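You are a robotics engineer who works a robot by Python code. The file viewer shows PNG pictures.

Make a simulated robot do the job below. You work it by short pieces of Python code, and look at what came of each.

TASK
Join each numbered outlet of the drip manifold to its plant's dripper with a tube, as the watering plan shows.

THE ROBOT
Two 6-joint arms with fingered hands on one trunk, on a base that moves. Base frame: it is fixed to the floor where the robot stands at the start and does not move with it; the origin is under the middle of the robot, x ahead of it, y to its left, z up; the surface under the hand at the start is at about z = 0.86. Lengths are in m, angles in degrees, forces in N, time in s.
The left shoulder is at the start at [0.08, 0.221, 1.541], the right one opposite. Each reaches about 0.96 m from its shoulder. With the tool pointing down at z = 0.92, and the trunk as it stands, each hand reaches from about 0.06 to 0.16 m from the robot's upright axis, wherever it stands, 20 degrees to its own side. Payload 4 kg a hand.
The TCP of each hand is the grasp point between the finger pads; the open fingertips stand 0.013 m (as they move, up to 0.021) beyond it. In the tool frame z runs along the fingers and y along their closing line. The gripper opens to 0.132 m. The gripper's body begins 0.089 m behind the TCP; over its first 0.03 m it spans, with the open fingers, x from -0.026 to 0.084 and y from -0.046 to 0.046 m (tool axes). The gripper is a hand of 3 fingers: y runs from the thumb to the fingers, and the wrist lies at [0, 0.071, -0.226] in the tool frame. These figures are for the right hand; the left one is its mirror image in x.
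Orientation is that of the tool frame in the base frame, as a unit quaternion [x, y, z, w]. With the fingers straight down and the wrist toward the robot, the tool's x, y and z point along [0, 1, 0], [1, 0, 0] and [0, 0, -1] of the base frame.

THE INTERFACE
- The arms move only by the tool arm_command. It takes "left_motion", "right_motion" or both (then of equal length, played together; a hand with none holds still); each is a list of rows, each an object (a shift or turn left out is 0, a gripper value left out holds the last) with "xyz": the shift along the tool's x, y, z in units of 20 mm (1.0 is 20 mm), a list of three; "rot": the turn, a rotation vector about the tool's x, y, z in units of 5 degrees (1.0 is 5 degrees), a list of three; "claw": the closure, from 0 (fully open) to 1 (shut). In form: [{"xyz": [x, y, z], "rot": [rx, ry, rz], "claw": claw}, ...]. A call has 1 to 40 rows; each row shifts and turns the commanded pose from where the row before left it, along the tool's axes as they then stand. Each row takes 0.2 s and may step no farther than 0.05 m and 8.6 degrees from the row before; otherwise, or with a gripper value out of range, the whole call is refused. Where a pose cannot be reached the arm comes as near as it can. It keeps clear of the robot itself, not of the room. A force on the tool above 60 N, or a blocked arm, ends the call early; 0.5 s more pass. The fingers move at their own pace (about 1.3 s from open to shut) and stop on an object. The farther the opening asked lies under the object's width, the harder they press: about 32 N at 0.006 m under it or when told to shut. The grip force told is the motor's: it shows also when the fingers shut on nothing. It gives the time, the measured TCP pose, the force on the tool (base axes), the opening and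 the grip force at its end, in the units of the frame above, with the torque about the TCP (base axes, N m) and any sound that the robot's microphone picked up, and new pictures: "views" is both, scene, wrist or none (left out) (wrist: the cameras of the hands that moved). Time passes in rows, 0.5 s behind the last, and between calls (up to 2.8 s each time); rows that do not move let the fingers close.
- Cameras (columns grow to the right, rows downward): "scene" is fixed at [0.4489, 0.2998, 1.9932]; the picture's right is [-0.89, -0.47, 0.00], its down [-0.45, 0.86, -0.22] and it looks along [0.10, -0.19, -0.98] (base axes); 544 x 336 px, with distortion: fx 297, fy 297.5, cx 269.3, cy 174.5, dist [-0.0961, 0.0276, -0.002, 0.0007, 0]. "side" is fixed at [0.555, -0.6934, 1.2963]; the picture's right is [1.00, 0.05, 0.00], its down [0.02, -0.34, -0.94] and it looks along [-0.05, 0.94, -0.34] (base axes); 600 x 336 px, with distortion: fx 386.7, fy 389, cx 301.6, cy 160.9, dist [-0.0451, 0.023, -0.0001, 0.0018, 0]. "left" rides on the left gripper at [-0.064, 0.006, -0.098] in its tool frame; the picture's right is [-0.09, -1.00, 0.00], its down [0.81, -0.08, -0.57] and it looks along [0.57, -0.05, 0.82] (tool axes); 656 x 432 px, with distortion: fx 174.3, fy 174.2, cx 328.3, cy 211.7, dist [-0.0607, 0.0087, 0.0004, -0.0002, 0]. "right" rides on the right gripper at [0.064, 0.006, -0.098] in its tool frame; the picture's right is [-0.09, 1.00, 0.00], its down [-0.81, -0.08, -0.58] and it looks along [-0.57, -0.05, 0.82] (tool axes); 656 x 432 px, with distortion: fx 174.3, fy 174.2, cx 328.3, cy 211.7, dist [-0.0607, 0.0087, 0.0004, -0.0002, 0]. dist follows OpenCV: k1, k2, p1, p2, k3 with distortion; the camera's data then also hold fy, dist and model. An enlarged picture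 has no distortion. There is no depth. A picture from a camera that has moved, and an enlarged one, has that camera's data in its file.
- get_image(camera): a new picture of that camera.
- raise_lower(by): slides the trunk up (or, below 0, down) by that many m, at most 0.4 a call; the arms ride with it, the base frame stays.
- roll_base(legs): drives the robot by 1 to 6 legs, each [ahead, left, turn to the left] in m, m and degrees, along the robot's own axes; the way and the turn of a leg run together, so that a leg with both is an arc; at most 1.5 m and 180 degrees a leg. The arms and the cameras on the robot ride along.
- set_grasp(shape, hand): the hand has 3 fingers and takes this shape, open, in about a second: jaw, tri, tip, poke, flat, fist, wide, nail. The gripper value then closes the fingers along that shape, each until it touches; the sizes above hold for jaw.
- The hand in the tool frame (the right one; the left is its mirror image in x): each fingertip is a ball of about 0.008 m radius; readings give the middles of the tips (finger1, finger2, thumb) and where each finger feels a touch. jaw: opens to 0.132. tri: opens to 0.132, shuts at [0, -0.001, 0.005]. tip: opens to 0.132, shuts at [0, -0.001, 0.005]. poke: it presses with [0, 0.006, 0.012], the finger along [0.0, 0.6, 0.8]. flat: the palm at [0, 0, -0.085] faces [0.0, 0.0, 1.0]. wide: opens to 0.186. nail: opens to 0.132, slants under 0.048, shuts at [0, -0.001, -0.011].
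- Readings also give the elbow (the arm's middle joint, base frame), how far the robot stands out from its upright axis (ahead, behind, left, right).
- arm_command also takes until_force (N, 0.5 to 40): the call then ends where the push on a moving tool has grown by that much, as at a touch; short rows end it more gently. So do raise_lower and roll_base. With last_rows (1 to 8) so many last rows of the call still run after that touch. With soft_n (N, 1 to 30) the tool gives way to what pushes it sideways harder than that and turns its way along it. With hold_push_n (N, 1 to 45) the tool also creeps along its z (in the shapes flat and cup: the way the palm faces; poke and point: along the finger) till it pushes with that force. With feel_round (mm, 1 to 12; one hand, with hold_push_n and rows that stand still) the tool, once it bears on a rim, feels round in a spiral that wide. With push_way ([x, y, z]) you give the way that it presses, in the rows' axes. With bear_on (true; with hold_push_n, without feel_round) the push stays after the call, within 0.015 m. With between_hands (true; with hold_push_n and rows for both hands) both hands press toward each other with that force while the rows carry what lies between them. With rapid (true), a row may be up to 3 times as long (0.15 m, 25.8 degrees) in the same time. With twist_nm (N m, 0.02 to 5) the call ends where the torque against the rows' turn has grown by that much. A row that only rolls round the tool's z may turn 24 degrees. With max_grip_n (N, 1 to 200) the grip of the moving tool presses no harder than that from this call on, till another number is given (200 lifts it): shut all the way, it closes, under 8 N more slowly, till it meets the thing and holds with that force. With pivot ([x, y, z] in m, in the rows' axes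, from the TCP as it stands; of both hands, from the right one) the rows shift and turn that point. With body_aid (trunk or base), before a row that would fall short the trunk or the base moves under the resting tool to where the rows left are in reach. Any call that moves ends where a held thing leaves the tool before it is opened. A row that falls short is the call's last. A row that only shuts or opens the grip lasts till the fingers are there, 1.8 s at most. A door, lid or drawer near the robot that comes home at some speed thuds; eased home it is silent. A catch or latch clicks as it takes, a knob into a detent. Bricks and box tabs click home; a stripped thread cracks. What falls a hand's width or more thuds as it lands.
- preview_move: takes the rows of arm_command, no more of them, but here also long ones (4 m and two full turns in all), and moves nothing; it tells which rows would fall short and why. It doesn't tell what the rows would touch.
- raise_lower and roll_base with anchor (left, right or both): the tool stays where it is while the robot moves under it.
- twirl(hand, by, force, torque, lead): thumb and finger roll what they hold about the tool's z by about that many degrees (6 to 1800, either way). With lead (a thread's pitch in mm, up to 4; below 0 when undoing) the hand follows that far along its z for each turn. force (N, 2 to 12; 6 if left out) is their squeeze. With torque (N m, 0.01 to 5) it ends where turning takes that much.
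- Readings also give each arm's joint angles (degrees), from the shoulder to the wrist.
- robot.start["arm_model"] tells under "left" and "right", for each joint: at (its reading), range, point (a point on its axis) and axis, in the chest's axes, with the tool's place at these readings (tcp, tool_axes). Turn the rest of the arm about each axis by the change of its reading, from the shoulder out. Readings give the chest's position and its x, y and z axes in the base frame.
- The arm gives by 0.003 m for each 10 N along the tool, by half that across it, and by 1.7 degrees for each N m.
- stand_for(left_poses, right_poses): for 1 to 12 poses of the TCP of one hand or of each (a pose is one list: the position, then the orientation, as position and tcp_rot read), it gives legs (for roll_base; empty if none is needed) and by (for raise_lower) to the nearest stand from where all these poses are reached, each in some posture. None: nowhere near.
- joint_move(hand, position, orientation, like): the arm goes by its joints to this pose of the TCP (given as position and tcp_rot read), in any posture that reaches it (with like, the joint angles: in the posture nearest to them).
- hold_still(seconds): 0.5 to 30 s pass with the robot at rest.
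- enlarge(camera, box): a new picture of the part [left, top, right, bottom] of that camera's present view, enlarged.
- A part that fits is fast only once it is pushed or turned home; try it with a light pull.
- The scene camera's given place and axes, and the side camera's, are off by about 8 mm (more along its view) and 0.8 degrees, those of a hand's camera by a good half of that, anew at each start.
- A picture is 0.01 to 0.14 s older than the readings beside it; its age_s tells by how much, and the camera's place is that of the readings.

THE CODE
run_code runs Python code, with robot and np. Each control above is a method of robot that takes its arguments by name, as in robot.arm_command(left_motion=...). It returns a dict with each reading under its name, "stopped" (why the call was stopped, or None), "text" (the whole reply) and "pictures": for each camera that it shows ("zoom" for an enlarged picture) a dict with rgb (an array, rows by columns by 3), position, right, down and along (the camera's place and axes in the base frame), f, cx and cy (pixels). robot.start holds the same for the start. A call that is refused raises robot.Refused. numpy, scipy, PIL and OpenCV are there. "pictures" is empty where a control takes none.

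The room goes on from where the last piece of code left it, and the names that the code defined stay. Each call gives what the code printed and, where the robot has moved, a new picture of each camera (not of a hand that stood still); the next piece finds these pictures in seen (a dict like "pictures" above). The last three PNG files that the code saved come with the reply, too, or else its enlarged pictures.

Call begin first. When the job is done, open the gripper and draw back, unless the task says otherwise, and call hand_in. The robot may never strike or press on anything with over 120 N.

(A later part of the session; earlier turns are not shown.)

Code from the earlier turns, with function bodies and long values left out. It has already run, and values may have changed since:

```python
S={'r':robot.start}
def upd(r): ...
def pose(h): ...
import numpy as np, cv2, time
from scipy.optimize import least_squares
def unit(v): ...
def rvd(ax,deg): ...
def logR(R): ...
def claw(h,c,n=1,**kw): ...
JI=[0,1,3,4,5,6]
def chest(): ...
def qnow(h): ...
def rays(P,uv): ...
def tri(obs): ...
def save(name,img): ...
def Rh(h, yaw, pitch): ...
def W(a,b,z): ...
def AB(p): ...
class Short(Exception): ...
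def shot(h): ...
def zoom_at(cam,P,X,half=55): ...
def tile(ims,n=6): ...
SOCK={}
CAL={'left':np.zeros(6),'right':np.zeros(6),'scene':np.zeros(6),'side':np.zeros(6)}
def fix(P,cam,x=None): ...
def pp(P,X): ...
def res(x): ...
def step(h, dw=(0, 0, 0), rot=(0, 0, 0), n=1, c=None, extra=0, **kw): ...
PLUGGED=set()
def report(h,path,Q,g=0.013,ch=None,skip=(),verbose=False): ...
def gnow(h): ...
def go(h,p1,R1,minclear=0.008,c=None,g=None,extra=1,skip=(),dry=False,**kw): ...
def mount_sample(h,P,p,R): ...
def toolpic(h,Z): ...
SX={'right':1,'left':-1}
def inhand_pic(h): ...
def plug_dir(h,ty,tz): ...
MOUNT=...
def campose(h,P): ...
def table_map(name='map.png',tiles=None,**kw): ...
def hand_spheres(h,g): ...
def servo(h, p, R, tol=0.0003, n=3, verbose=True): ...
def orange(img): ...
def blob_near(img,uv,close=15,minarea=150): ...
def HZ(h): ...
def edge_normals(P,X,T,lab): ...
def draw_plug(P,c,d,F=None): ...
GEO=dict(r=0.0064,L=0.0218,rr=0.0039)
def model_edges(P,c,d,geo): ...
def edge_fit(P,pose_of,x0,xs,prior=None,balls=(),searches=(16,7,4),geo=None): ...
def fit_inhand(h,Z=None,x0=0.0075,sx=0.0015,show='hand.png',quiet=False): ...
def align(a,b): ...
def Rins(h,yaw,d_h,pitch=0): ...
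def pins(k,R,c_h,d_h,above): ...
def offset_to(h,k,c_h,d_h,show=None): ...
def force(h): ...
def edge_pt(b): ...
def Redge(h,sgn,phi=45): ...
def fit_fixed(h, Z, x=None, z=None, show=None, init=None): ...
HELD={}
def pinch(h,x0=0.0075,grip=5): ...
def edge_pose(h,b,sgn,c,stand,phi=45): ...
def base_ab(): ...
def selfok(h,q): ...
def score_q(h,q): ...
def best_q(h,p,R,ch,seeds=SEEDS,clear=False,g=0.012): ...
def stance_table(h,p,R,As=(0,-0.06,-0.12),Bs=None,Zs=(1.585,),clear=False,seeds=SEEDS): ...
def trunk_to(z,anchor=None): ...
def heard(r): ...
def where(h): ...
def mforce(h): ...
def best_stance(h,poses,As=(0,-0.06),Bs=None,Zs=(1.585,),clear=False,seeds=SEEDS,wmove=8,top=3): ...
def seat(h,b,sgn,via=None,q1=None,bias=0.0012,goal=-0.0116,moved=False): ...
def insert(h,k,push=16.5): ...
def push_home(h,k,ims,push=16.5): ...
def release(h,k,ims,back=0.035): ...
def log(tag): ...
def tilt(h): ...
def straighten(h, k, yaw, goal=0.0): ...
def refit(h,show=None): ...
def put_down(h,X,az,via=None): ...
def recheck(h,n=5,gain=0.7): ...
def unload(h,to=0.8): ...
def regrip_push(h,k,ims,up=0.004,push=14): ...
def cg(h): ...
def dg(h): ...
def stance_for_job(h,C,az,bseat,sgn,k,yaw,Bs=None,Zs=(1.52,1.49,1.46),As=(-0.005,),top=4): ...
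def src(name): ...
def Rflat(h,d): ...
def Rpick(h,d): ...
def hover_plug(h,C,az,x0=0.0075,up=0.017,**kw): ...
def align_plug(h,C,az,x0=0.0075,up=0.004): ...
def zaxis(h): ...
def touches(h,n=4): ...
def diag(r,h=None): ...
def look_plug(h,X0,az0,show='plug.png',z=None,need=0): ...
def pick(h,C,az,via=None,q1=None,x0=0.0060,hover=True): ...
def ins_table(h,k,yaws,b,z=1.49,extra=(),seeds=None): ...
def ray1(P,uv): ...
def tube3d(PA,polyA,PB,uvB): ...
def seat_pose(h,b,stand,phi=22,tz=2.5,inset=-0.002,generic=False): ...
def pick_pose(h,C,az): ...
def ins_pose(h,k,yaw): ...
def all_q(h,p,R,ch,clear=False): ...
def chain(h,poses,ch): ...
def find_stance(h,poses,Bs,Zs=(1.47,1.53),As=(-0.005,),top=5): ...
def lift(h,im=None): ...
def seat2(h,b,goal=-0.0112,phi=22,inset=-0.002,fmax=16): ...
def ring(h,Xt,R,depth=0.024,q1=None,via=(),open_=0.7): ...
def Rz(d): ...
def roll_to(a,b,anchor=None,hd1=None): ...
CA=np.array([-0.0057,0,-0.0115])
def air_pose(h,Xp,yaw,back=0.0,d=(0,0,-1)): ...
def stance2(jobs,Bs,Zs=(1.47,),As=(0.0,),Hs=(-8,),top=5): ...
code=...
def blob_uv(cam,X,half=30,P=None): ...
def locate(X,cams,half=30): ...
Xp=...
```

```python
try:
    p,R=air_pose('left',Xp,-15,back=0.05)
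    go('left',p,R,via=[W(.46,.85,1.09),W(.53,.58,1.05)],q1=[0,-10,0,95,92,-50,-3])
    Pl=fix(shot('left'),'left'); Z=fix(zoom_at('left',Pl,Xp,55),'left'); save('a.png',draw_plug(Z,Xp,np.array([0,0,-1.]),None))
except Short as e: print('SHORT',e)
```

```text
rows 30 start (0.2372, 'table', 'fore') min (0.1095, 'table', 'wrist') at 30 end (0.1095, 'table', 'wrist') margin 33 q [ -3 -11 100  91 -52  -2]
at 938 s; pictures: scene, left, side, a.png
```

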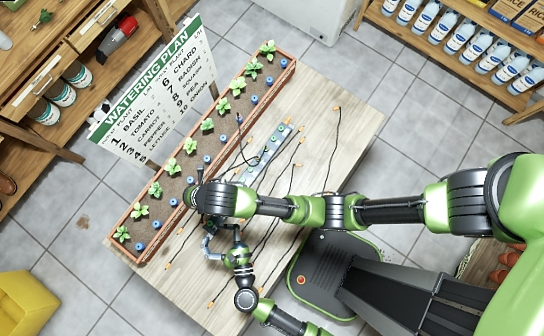

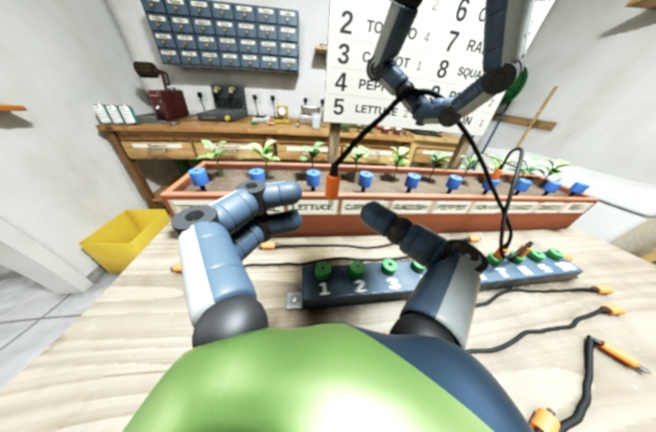

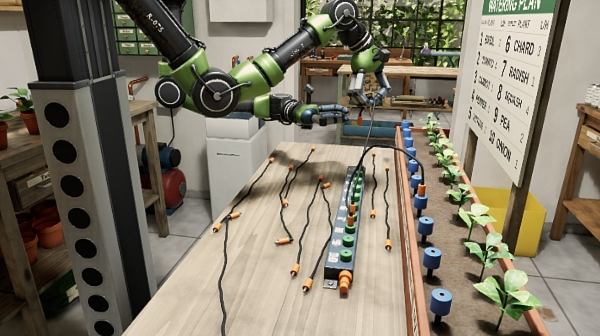

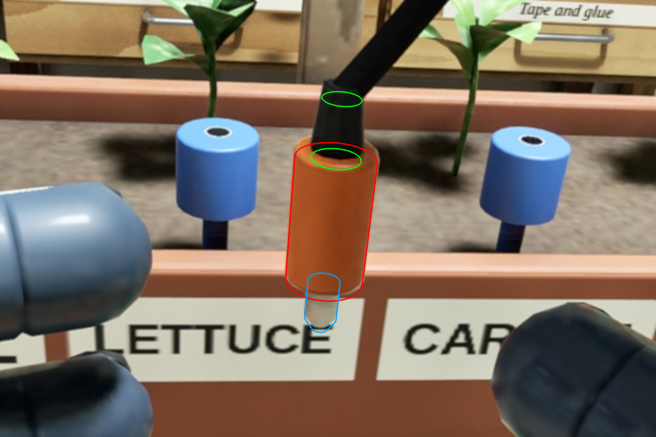

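```python
code='''
def fit_air(h,c0,d0=None,z=None,free=False):
    # plug pose in the tool frame; depth z fixed (or weakly free)
    P=toolpic(h,shot(h)); Z=toolpic(h,zoom_at(h,P,c0,55)); d0=plug_dir(h,0,0) if d0 is None else d0; z=c0[2] if z is None else z
    balls=[(np.array(t),0.008) for t in S['r'][h+'_fingertips']]; cam=Z['position']
    def po(v):
        c=np.array([v[0],v[1],z]); return cam+(c-cam)*(1+(v[4] if free else 0)),plug_dir(h,v[2],v[3])
    best=None; n=5 if free else 4
    for dx,dy in ((0,0),(0.003,0),(-0.003,0),(0,0.003),(0,-0.003),(0.006,0),(-0.006,0)):
        F=edge_fit(Z,po,[c0[0]+dx,c0[1]+dy,d0[1]/abs(d0[0]),d0[2]/abs(d0[0]),0][:n],[1e-3,1e-3,.03,.03,.01][:n],prior=lambda v:np.array([v[2]/0.5,v[3]/0.5]),balls=balls,searches=(22,10,5,3))
        if F is None: continue
        F['score']=sum(F['n'])+F['n'][2]-5*F['rms']
        if best is None or F['score']>best['score']: best=F
        if F['n'][0]>=20 and F['n'][2]>=14 and F['n'][1]>=25: break
    F=best
    if F is None or sum(F['n'])<45: save('air.png',Z['rgb']); raise Short('air fit failed %s'%(None if F is None else F['n']))
    c,d=po(F['x']); print('  air: c',np.round(c*1000,1),'tilt y,z',np.round(np.degrees(np.arctan(F['x'][2:4])),1),F['n'],'rms %.2f'%F['rms'])
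    return c,d,draw_plug(Z,c,d,F)
'''
open('lib35.py','a').write(code); exec(code)
h='left'
try:
    Xp=locate(Xp,['side','right','left'])
    pc,Rc=where(h); c0=Rc.T@(Xp-pc); print(np.round(c0*1000,1))
    c,d,im0=fit_air(h,c0); c2,d2,_=fit_air(h,c,d,free=True)
    tgt=CA*[SX[h],1,1]; step(h,Rc@(c-tgt),n=5,extra=3)
    c,d,im1=fit_air(h,tgt,d); c2,d2,_=fit_air(h,c,d,free=True)
    save('air.png',tile([im0,im1],2))
except Short as e: print('SHORT',e)
```

```text
located [0.6064 0.4431 1.0334] miss mm [0.7 0.3 0.9]
[ 6.8 -1.6 39.2]
  air: c [ 5.9 -1.9 39.2] tilt y,z [ 0.1 -2.1] [28, 23, 21] rms 0.60
  air: c [ 3.6 -1.8 35.2] tilt y,z [-0.1  1.3] [29, 39, 21] rms 0.51
  air: c [  6.8   0.6 -11.5] tilt y,z [ 0.4 -3.1] [20, 21, 20] rms 0.66
  air: c [  3.5   0.6 -15.2] tilt y,z [0.1 1. ] [21, 20, 21] rms 0.51
at 940 s; pictures: scene, left, side, loc.png, air.png
```

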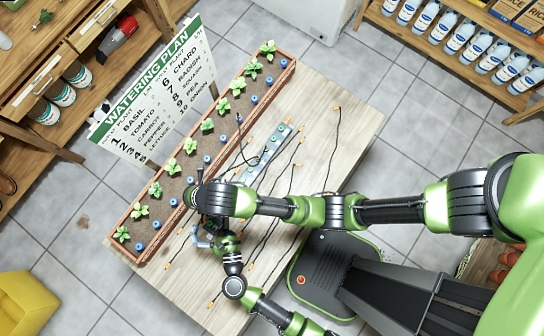

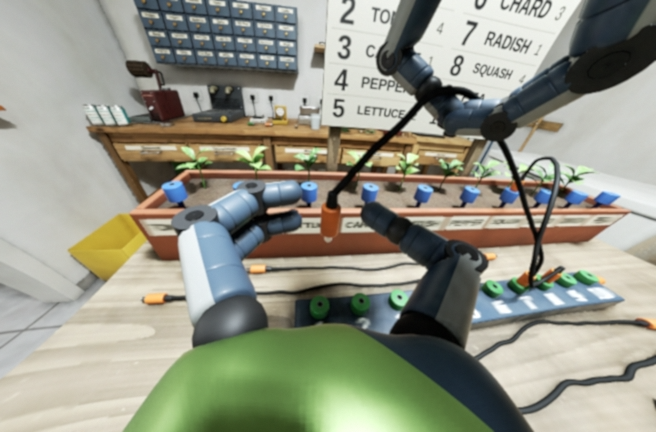

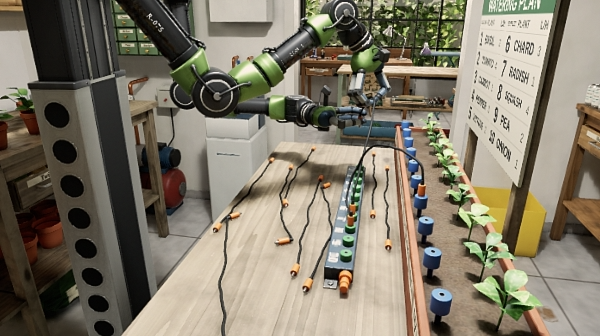

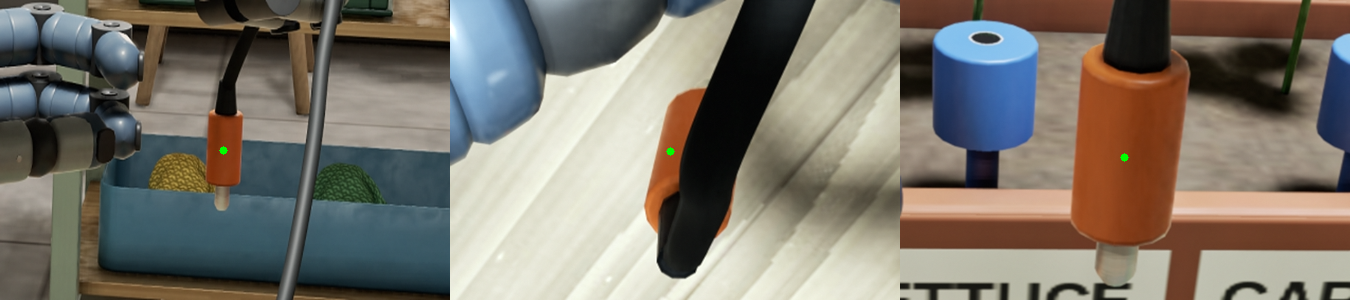

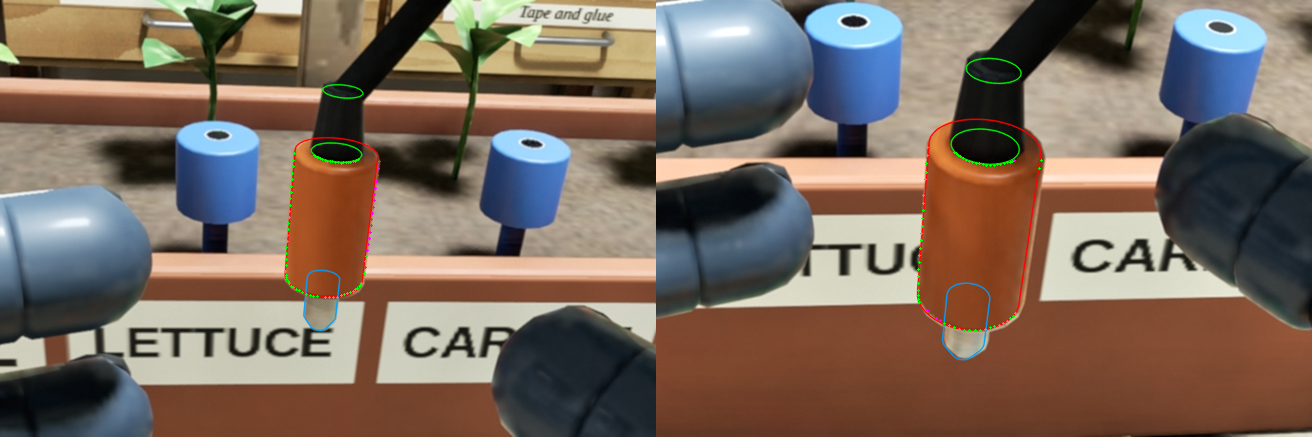

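```python
print(CAL.keys() if isinstance(CAL,dict) else CAL); print({k:np.round(v,4) if not isinstance(v,tuple) else [np.round(x,4) for x in v] for k,v in CAL.items()}); print(MOUNT['left'][0],MOUNT['right'][0],GEO)
try:
    Rc=pose(h)[1]; step(h,Rc@(np.array([0.0037,0.0006,-0.015])-tgt),extra=2)
    claw(h,0.84,n=2)
    c,d,im0=fit_air(h,tgt); c2,d2,_=fit_air(h,c,d,free=True)
    r=upd(robot.arm_command(**{h+'_motion':[{'claw':1.0}]*8},max_grip_n=5)); diag(r)
    r=upd(robot.arm_command(**{h+'_motion':[{'claw':1.0}]*3},max_grip_n=11)); diag(r); print(touches(h,5))
    Z=inhand_pic(h); im1=Z['rgb'].copy()
    for t in S['r'][h+'_fingertips']:
        u=pp(Z,np.array(t))[0]; rr=Z['f']*0.0085/np.linalg.norm(np.array(t)-Z['position']); cv2.circle(im1,(int(u[0]),int(u[1])),int(rr),(255,255,0),1)
    save('air.png',tile([im0,im1],2))
except Short as e: print('SHORT',e)
```

```text
dict_keys(['left', 'right', 'scene', 'side'])
{'left': array([-0.0009,  0.0019, -0.0116, -0.0068, -0.0109,  0.0083]), 'right': array([-0.0015, -0.0029,  0.0025, -0.0107, -0.0038, -0.0043]), 'scene': array([ 0.0071,  0.0066,  0.0031, -0.0005, -0.0054,  0.0036]), 'side': array([0., 0., 0., 0., 0., 0.])}
[-0.064   0.0058 -0.098 ] [ 0.064   0.0058 -0.098 ] {'r': 0.0064, 'L': 0.0218, 'rr': 0.0039}
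  air: c [  6.   -0.2 -11.5] tilt y,z [0.1 0.3] [24, 14, 21] rms 0.51
  air: c [  7.3  -0.2 -10. ] tilt y,z [ 0.3 -1.4] [20, 16, 21] rms 0.55
   F [-0.  -0.2  0.1] grip 4.9 gap 0.0057 tips [[-13.2, 11.3, -10.0], [11.4, 12.8, -9.8], [-0.4, -12.2, -12.2]] [[-10.5, 5.1, -10.0], [11.5, 7.9, -11.9], [-0.3, -4.4, -12.5]]
   F [-0.1 -0.   0.1] grip 10.4 gap 0.0067 tips [[-11.9, 11.7, -11.0], [11.4, 12.8, -9.8], [0.1, -11.9, -13.5]] [[-10.8, 4.3, -11.2], [11.9, 6.7, -12.4], [0.0, -5.1, -13.0]]
[[-11.1   4.8 -11. ]
 [ 10.9   7.1 -11.6]
 [  0.1  -5.  -13.1]]
at 946 s; pictures: scene, left, side, air.png
```

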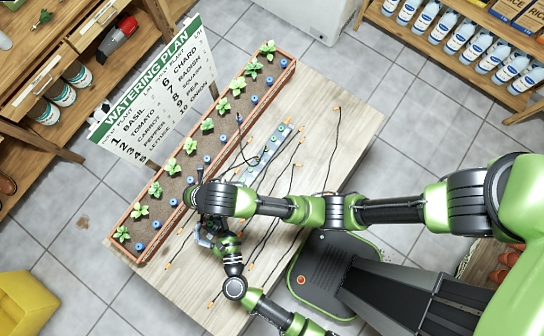

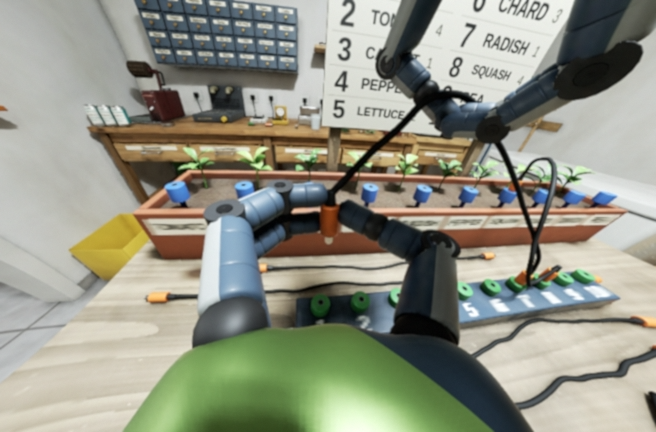

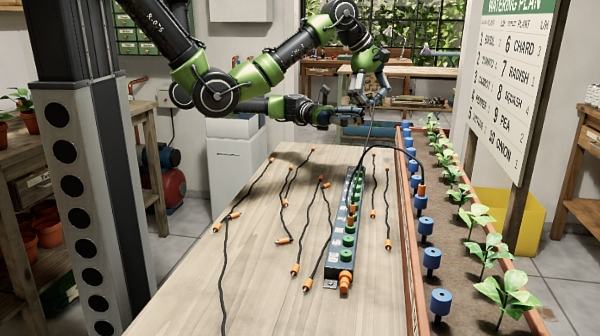

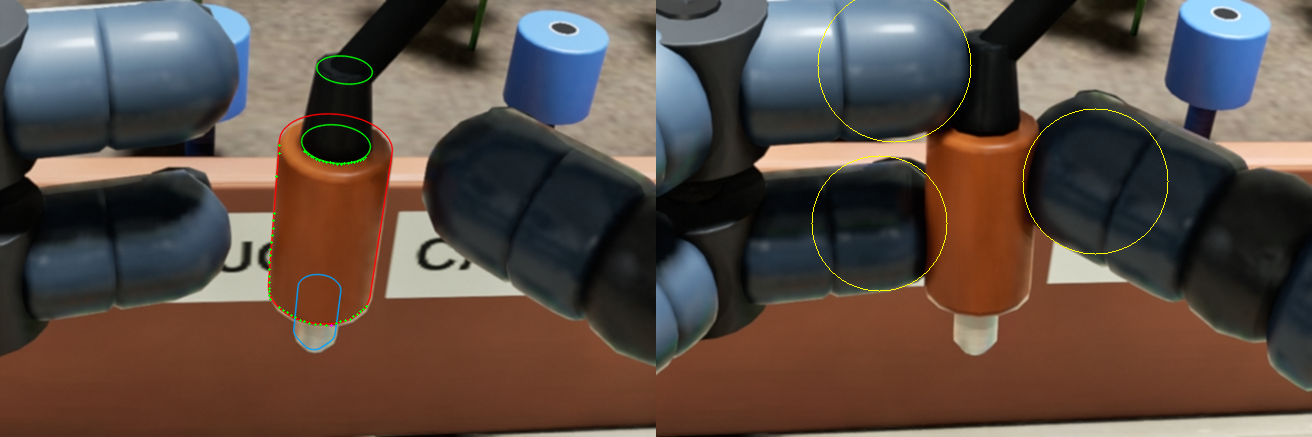

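```python
try:
    upd(robot.arm_command(**{h+'_motion':[{'claw':1.0}]*2},max_grip_n=12))
    c,d,im0=fit_air(h,np.array([0.0055,0,-0.0123])); HELD[h]=(c,d); recheck(h,gain=0)
    try: claw('right',0.35,n=5)
    except Short as e: print(e); claw('right',0.35,n=4)
    step('right',[0,0,0.09],n=6,extra=1); save('a.png',im0)
except Short as e: print('SHORT',e)
diag(S['r'])
```

```text
air: c [  5.7   1.  -12.3] tilt y,z [-2.5 -9.2] [17, 7, 21] rms 0.69
  touch z [-11.2 -12.2 -13. ] -> axis -13.0, camera -11.4, x 5.7
   F [0.1 0.1 0.1] grip 12.4 gap 0.0065 tips [[-11.9, 11.7, -11.0], [11.4, 12.8, -9.8], [0.2, -10.9, -13.4]] [[-10.8, 5.1, -11.3], [10.6, 7.9, -12.0], [-0.1, -5.6, -13.5]]
at 952 s; pictures: scene, right, side, a.png
```

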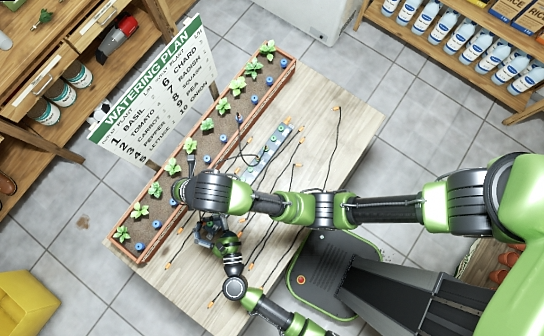

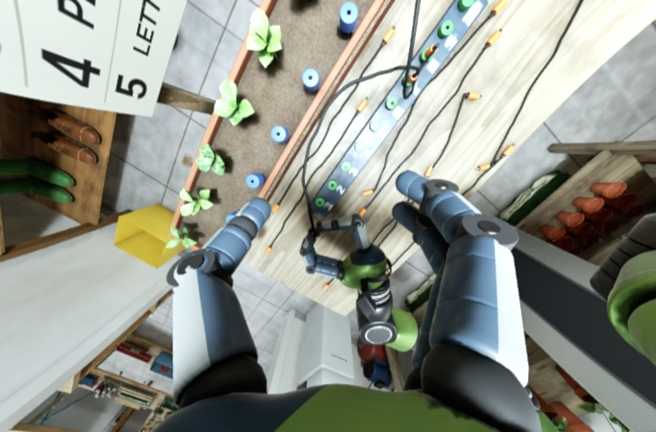

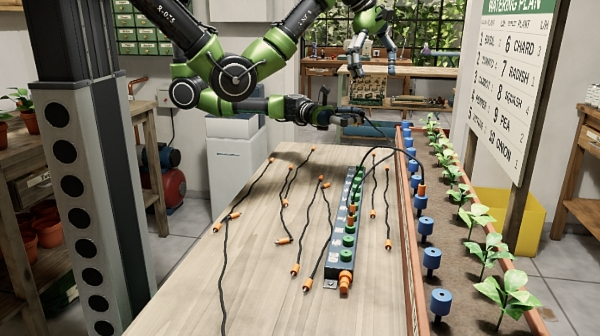

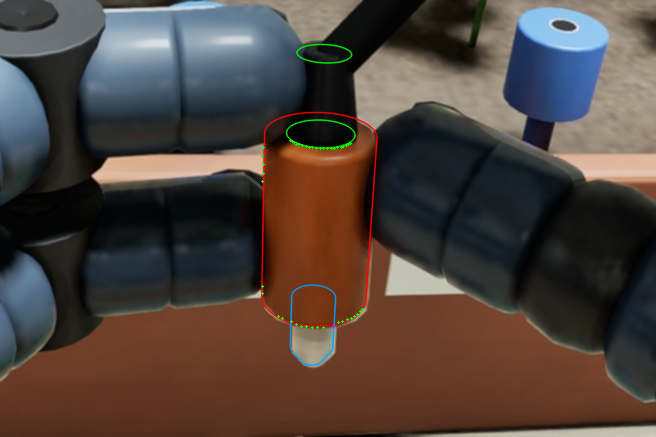

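```python
try:
    go('right',W(.52,-.10,1.18),Rh('right',-25,55),via=[W(.60,.2,1.22)])
    c,d=HELD[h]; Ri=Rins(h,-10,d); pi=pins('d5',Ri,c,d,0.03)
    go(h,pi,Ri,via=[W(.63,.40,1.10),W(.74,.275,1.12)],q1=[-24,25,0,50,105,-30,-24],step=0.014,astep=4,N=80)
    c,d,im0=fit_air(h,c,d); HELD[h]=(c,d); save('a.png',im0); diag(S['r'])
except Short as e: print('SHORT',e)
```

```text
SHORT no IK
at 952 s; pictures: none, as the robot has not moved
```

```python
for p,R in [(W(.52,-.10,1.18),Rh('right',-25,55)),(W(.60,-.10,1.18),Rh('right',-25,55)),(W(.60,-.2,1.15),Rh('right',-25,45))]:
    print([(round(s),np.round(q[JI]).astype(int).tolist()) for s,q in all_q('right',p,R,chest())])
c,d=HELD[h]
for yaw in (-25,-18,-10):
    Ri=Rins(h,yaw,d)
    for ab in (0.1,-0.009): print(yaw,ab,[(round(s),np.round(q[JI]).astype(int).tolist()) for s,q in all_q(h,pins('d5',Ri,c,d,ab),Ri,chest(),True)])
print(np.round(qnow('right')[JI]),np.round(qnow('left')[JI]))
```

```text
[(1, [46, 12, 133, 56, -114, 95]), (1, [46, 12, 133, -124, 114, -85])]
[(7, [39, 20, 121, 50, -108, 94]), (7, [39, 20, 121, -130, 108, -86])]
[(14, [51, 18, 111, 56, -101, 73]), (14, [51, 18, 111, -124, 101, -107])]
-25 0.1 [(34, [-21, 24, 64, 100, -44, -16]), (8, [-21, 24, 64, -80, 44, 164])]
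-25 -0.009 [(6, [-21, 36, 23, 123, -55, -51]), (6, [-21, 36, 23, -57, 55, 129])]
-18 0.1 [(31, [-24, 23, 66, 101, -34, -18]), (10, [-24, 23, 66, -79, 34, 162])]
-18 -0.009 [(11, [-24, 32, 31, 130, -46, -54]), (11, [-24, 32, 31, -50, 46, 126])]
-10 0.1 [(27, [-28, 22, 67, 106, -23, -23]), (15, [-28, 22, 67, -74, 23, 157])]
-10 -0.009 [(12, [-28, 31, 33, 142, -38, -64]), (12, [-28, 31, 33, -38, 38, 116])]
[-24.  36. 101.  -6. -94. 164.] [ -5.  -4.  94.  90. -50.  -1.]
at 952 s; pictures: none, as the robot has not moved
```

```python
try:
    go('right',W(.60,-.2,1.15),Rh('right',-25,45),via=[W(.62,.2,1.22),W(.62,0,1.2)],q1=[51,18,0,111,56,-101,73])
    c,d=HELD[h]; Ri=Rins(h,-14,d); pi=pins('d5',Ri,c,d,0.03)
    go(h,pi,Ri,via=[W(.63,.40,1.10),W(.74,.275,1.12)],q1=[-26,27,0,50,115,-33,-35],step=0.014,astep=4,N=80)
    c,d,im0=fit_air(h,c,d); HELD[h]=(c,d); save('a.png',im0); diag(S['r'])
except Short as e: print('SHORT',e)
```

```text
rows 30 start (0.1489, 'plants', 'tip') min (0.1537, 'plants', 'tip') at 1 end (0.1786, 'plants', 'tip') margin 3 q [  52   19  112   57 -102   74]
rows 27 start (0.1121, 'table', 'wrist') min (0.0306, 'plants', 'dj') at 27 end (0.0306, 'plants', 'dj') margin 41 q [-26  25  50 123 -34 -43]
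  air: c [  6.1   1.3 -12.3] tilt y,z [ -2.  -11.7] [24, 6, 21] rms 0.68
   F [0.1 0.1 0.1] grip 11.4 gap 0.0065 tips [[-11.9, 11.7, -11.0], [11.4, 12.8, -9.8], [0.2, -10.9, -13.4]] [[-11.4, 5.0, -11.0], [10.5, 6.4, -12.1], [-0.4, -4.9, -12.4]]
at 966 s; pictures: scene, right, left, side, a.png
```

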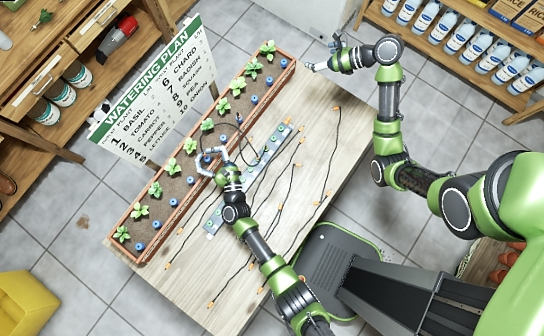

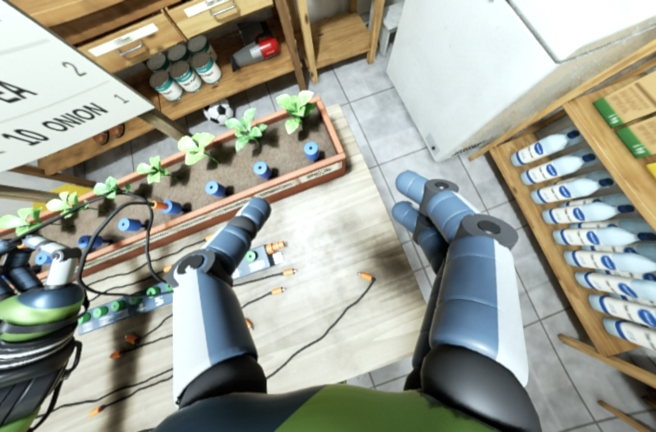

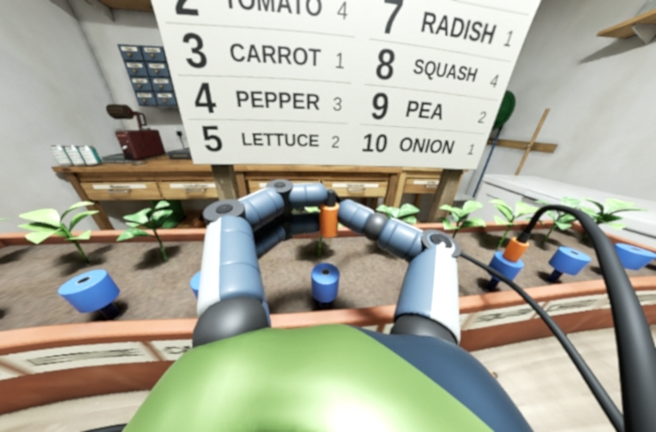

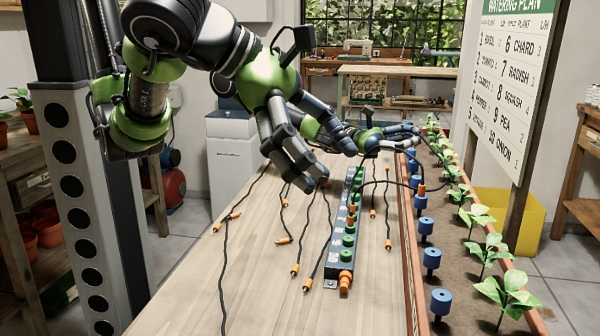

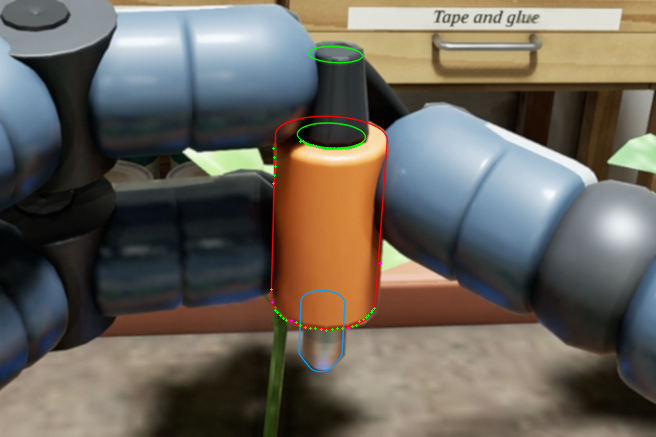

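```python
try:
    c,d,im0=fit_air(h,np.array([0.0057,0.001,-0.0131]),d); HELD[h]=(c,d)
    Ri=Rins(h,-14,d); pi=pins('d5',Ri,c,d,0.012); pc,Rc=where(h); step(h,pi-pc,np.degrees(logR(Ri@Rc.T)),n=3,extra=2)
    pc,Rc=where(h); ims=[]
    for cam,half in (('side',22),('right',22)):
        Z=fix(zoom_at(cam,fix(shot(cam),cam),SOCK['d5']+[0,0,0.025],half),cam); ims.append(cv2.resize(draw_plug(Z,pc+Rc@c,Rc@d,None),(656,400)))
    save('a.png',tile(ims,2)); e,ok,Rc=offset_to(h,'d5',c,d,show='b.png')
except Short as e: print('SHORT',e)
```

```text
air: c [  5.5   1.1 -13.1] tilt y,z [ -2.8 -11.2] [20, 12, 21] rms 0.54
  hole-tip (a,b,z) mm [ -0.56  -0.11 -10.99] hole-known [-0.77  0.37] rad 3.92 rms 0.03 ok lean [-0.2 -0. ]
at 967 s; pictures: scene, left, side, a.png, b.png
```

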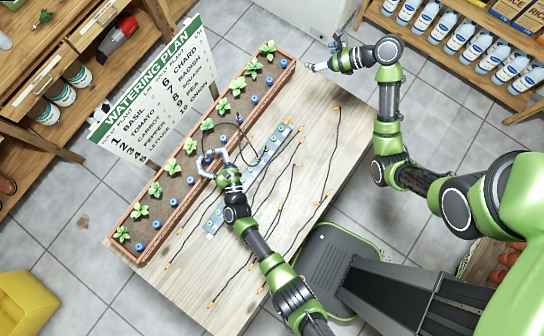

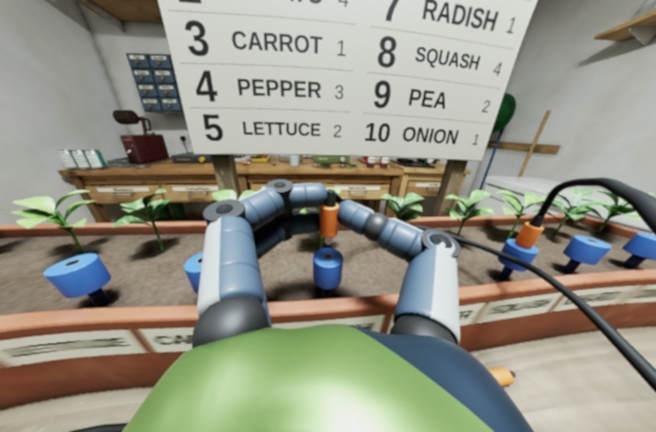

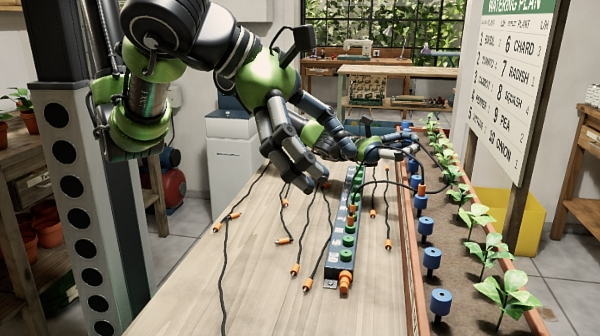

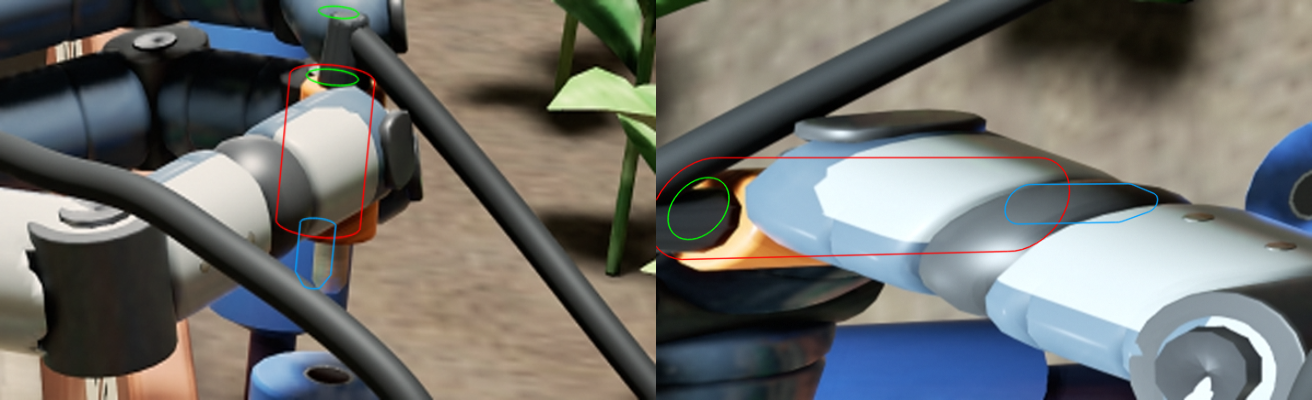

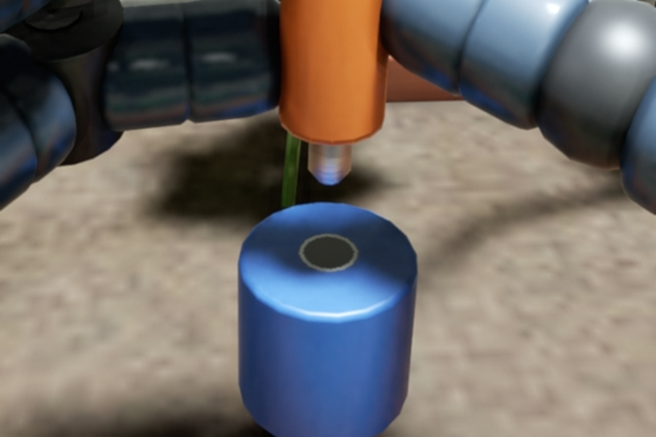

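```python
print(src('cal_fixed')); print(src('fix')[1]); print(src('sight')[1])
Ps=shot('side'); obs=[]; ims=[]
for k in ['d6','d8','d9','d10','o9','o10','o5','o4','o3']:
    Z=zoom_at('side',Ps,SOCK[k],18); Zf=fix(Z,'side'); u=pp(Zf,SOCK[k])[0]; im=Z['rgb'].copy(); cv2.drawMarker(im,(int(u[0]),int(u[1])),(255,0,0),cv2.MARKER_CROSS,14,1)
    cv2.putText(im,k,(5,25),0,0.9,(255,255,0),2); ims.append(im); obs.append((k,Z))
save('a.png',tile([i[68:268,150:450] for i in ims],5)); print(ims[0].shape)
```

```text
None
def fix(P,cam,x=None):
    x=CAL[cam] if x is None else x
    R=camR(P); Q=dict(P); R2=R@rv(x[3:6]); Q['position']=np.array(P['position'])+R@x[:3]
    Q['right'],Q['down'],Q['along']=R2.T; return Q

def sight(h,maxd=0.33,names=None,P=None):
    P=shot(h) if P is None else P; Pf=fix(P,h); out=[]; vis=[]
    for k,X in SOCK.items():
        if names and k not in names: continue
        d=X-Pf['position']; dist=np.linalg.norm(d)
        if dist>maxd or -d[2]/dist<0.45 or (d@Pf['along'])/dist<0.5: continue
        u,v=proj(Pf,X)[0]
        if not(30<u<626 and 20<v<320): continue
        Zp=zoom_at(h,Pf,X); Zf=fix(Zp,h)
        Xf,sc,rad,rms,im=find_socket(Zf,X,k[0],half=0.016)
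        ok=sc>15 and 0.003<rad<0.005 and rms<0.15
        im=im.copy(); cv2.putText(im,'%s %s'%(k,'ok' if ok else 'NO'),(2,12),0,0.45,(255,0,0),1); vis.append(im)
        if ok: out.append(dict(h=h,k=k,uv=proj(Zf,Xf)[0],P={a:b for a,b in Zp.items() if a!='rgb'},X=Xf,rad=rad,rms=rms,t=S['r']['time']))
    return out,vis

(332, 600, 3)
at 967 s; pictures: a.png
```

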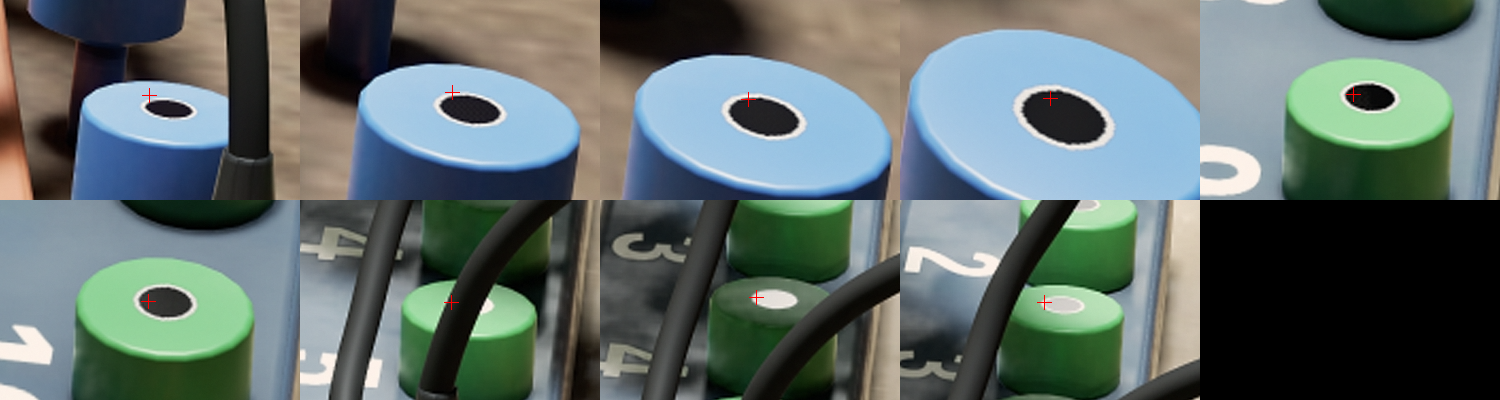

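```python
uvs=dict(d6=(319,177),d8=(320,177),d9=(315,185),d10=(314,186),o9=(320,165),o10=(316,169),o4=(324,167),o3=(313,172))
OB=[(k,Z) for k,Z in obs if k in uvs]
def res_(x): return np.r_[np.concatenate([(pp(fix(Z,'side',x),SOCK[k])[0]-uvs[k])/1.5 for k,Z in OB]),x[:3]/0.008,x[3:]/0.014]
s=least_squares(res_,np.zeros(6),x_scale=[.005]*6); print(np.round(s.x,4),np.round(s.fun[:16]*1.5,1)); CAL['side']=s.x
open('lib35.py','a').write("\nCAL['side']=np.array(%s)\n"%s.x.tolist())
pc,Rc=where(h); Z=fix(zoom_at('side',fix(shot('side'),'side'),SOCK['d5']+[0,0,0.022],22),'side'); im=draw_plug(Z,pc+Rc@c,Rc@d,None)
u=pp(Z,SOCK['d5'])[0]; cv2.drawMarker(im,(int(u[0]),int(u[1])),(255,255,0),cv2.MARKER_CROSS,14,1); save('a.png',cv2.resize(im[:,150:450],None,fx=2.5,fy=2.5,interpolation=cv2.INTER_CUBIC))
```

```text
[-0.0034 -0.0029 -0.0029 -0.0037 -0.0006 -0.0088] [-0.2 -0.3  0.1  0.6 -0.   0.4  0.2 -0.8 -0.  -0.9 -0.6  1.5  0.6 -0.3 -0.  -0.1]
at 967 s; pictures: a.png
```

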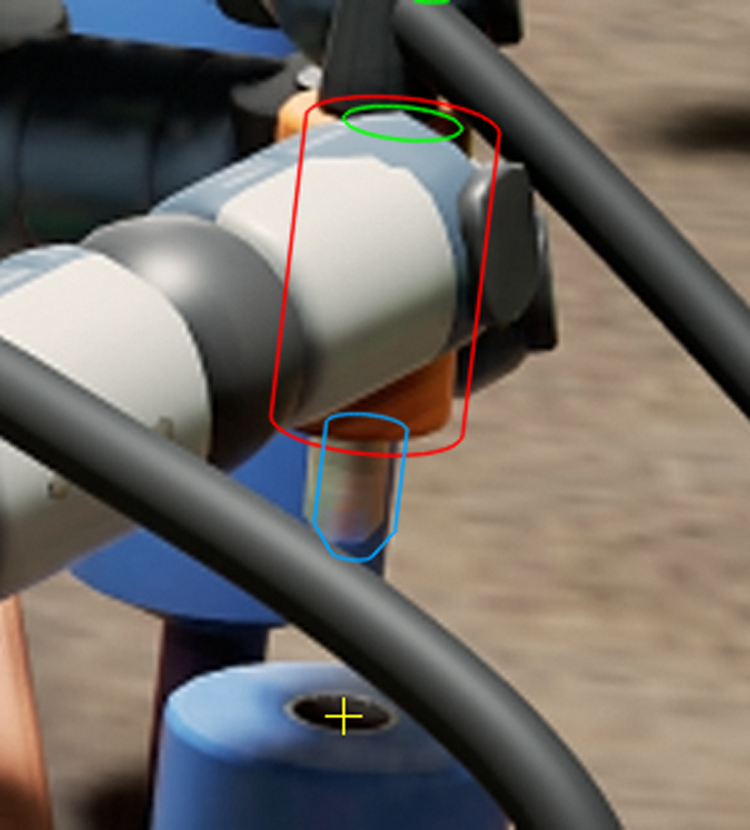

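```python
cam=toolpic(h,dict(f=1))['position']; ray=c-cam; c=c+ray/ray[2]*(-0.0141-c[2]); d=plug_dir(h,d[1]/abs(d[0]),np.tan(np.radians(-9.3))); HELD[h]=(c,d); print(c)
try:
    ims=insert(h,'d5'); diag(S['r'])
    Z=fix(zoom_at('side',fix(shot('side'),'side'),SOCK['d5']+[0,0,0.012],22),'side'); save('a.png',cv2.resize(Z['rgb'][:,150:450],None,fx=2,fy=2,interpolation=cv2.INTER_CUBIC))
except Short as e: print('SHORT',e)
```

```text
[ 0.0047  0.0012 -0.0141]
  hole-tip (a,b,z) mm [ -0.13  -0.19 -11.58] hole-known [-0.79  0.37] rad 3.91 rms 0.03 ok lean [ 1.7 -0.2]
  hole-tip (a,b,z) mm [ 1.27 -0.39 -8.76] hole-known [-0.11 -0.73] rad 4.00 rms 0.04 ok lean [0.2 0. ]
  hole-tip (a,b,z) mm [ 0.03  0.87 -4.1 ] hole-known [-1.59  0.64] rad 4.48 rms 0.29 BAD lean [ 0.2 -0. ]
  first touch: depth 2.9 mm [-1.1, 0.0, 1.6] [0.01, -0.02, 0.0] []
   F [0.3 0.  0.4] grip 13.0 gap 0.0062 tips [[-11.9, 11.7, -11.0], [11.4, 12.8, -9.8], [0.2, -10.9, -13.4]] [[-10.6, 4.3, -11.7], [10.8, 7.3, -11.2], [-0.2, -5.2, -12.4]]
at 972 s; pictures: scene, left, side, ins.png, a.png
```

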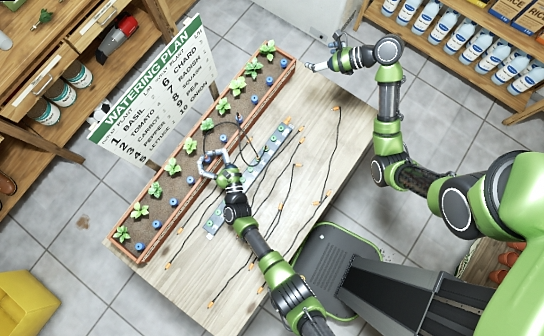

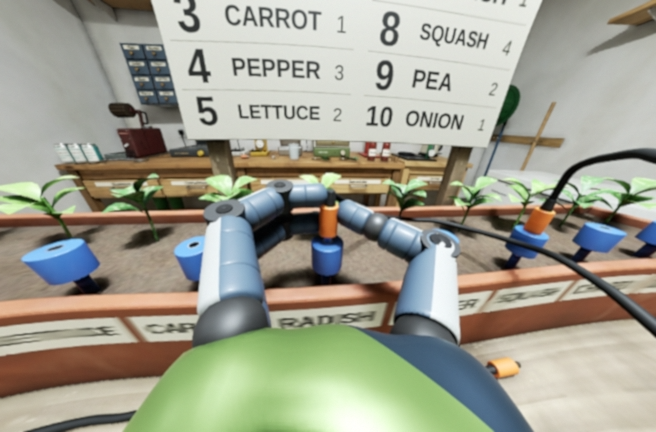

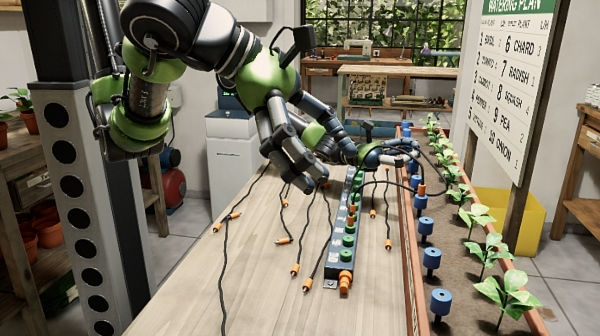

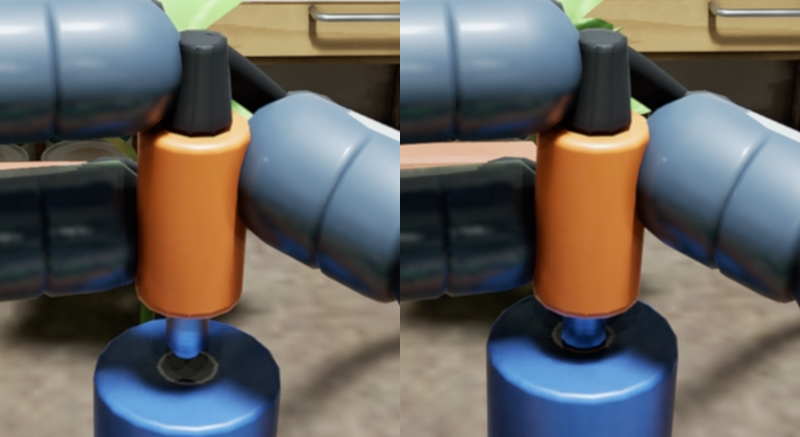

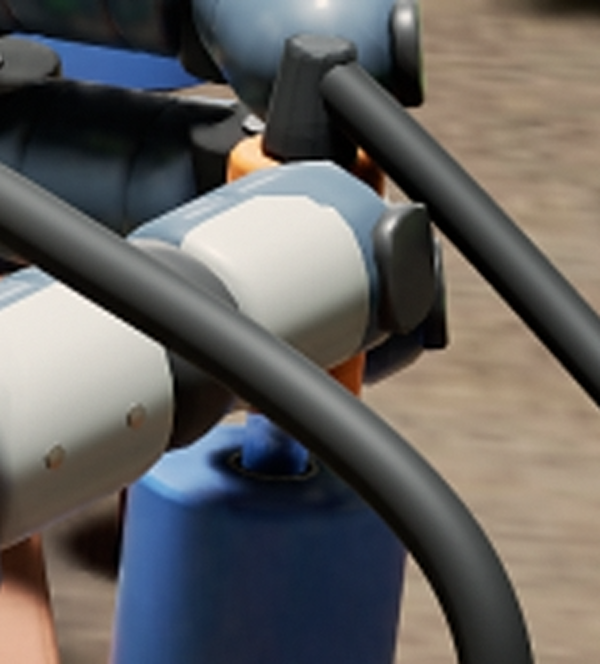

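```python
try:
    ok=push_home(h,'d5',ims); print(ok); diag(S['r'])
    Z=fix(zoom_at('side',fix(shot('side'),'side'),SOCK['d5']+[0,0,0.012],22),'side'); save('a.png',cv2.resize(Z['rgb'][:,150:450],None,fx=2,fy=2,interpolation=cv2.INTER_CUBIC))
except Short as e: print('SHORT',e)
```

```text
pushed: depth 8.5 mm [-3.3, 2.7, 8.0] [0.02, 0.1, -0.02] ['heard: snap'] stopped in row 19 (left hand): the force on the tool changed by as muc
True
   F [ 0.4 -0.2  1.6] grip 19.9 gap 0.0077 tips [[-11.8, 11.6, -11.8], [12.0, 12.1, -11.2], [0.5, -9.9, -14.9]] [[-11.4, 5.9, -12.6], [11.5, 9.2, -13.3], [-0.2, -4.0, -13.9]]
at 977 s; pictures: scene, left, side, ins.png, a.png
```

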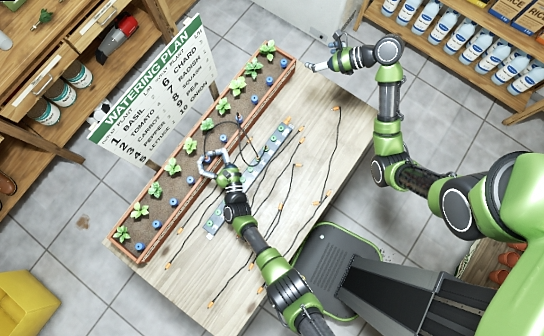

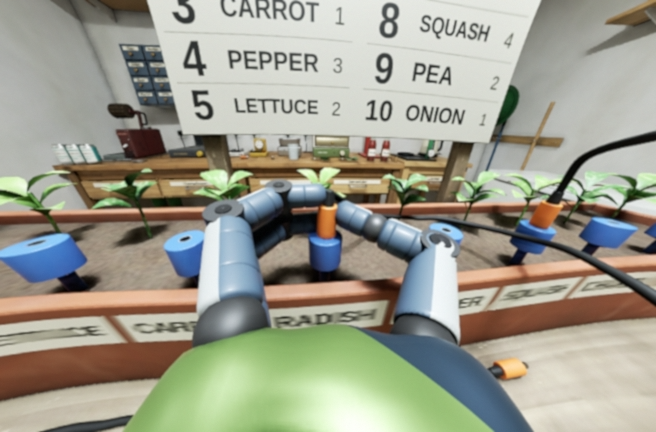

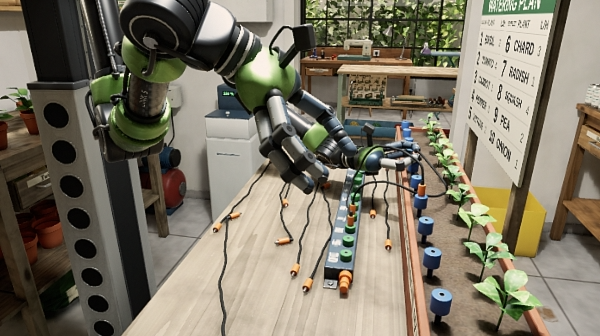

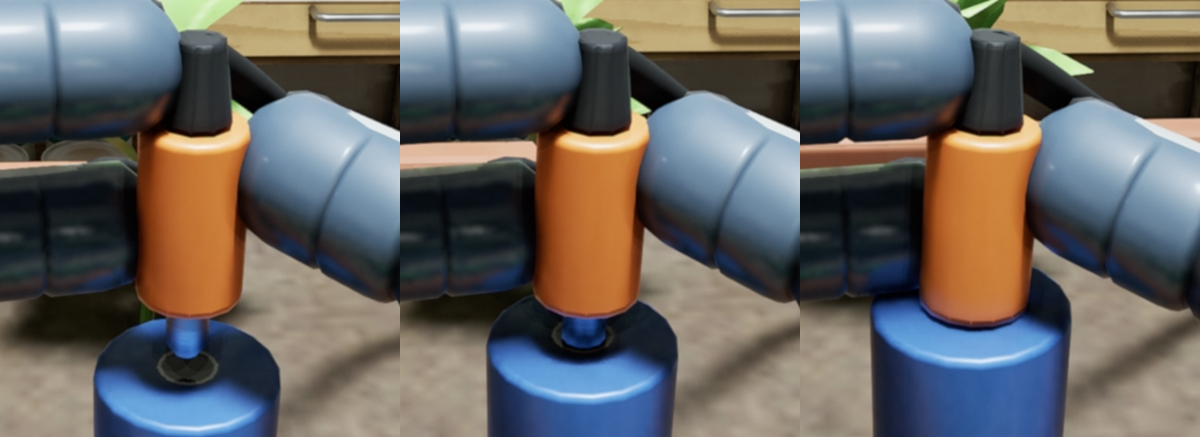

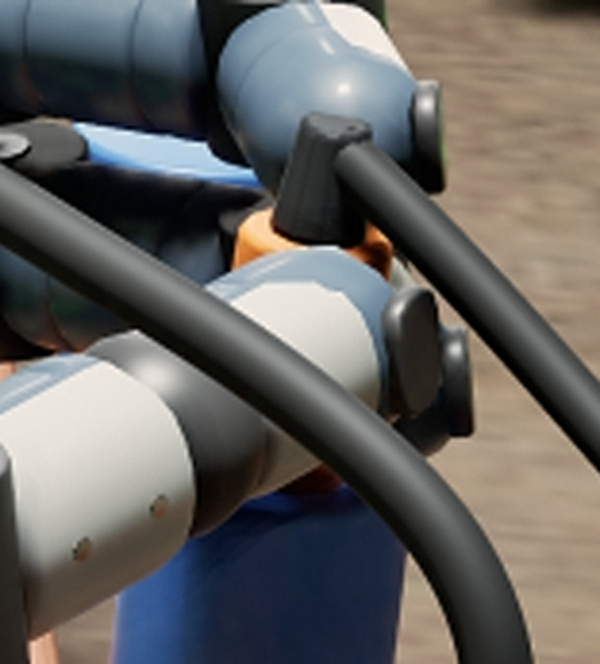

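```python
try:
    release(h,'d5',ims)
    go(h,W(.62,.36,1.12),Rh(h,-5,15),via=[W(.68,.275,1.06)])
    go(h,W(.52,.78,1.12),Rh(h,10,45),via=[W(.58,.55,1.14)],q1=[45,10,0,110,55,-85,60])
except Short as e: print('SHORT',e)
table_map(); print(PLUGGED)
```

```text
pull [ 0.28 -1.13 -4.2 ] []
  after [-0.1, -0.2, 0.1] None []
rows 15 start (0.0124, 'd5', 'tip') min (0.0226, 'd5', 'tip') at 1 end (0.1621, 'pd5', 'dj') margin 34 q [-23  -1 113  36 -40  66]
rows 20 start (0.1634, 'pd5', 'dj') min (0.1713, 'd3', 'dj') at 1 end (0.2043, 'table', 'fore') margin 16 q [ 35  12 115  55 -99  72]
{'o8', 'd5', 'd7', 'o7'}
at 991 s; pictures: scene, left, side, ins.png, map.png
```

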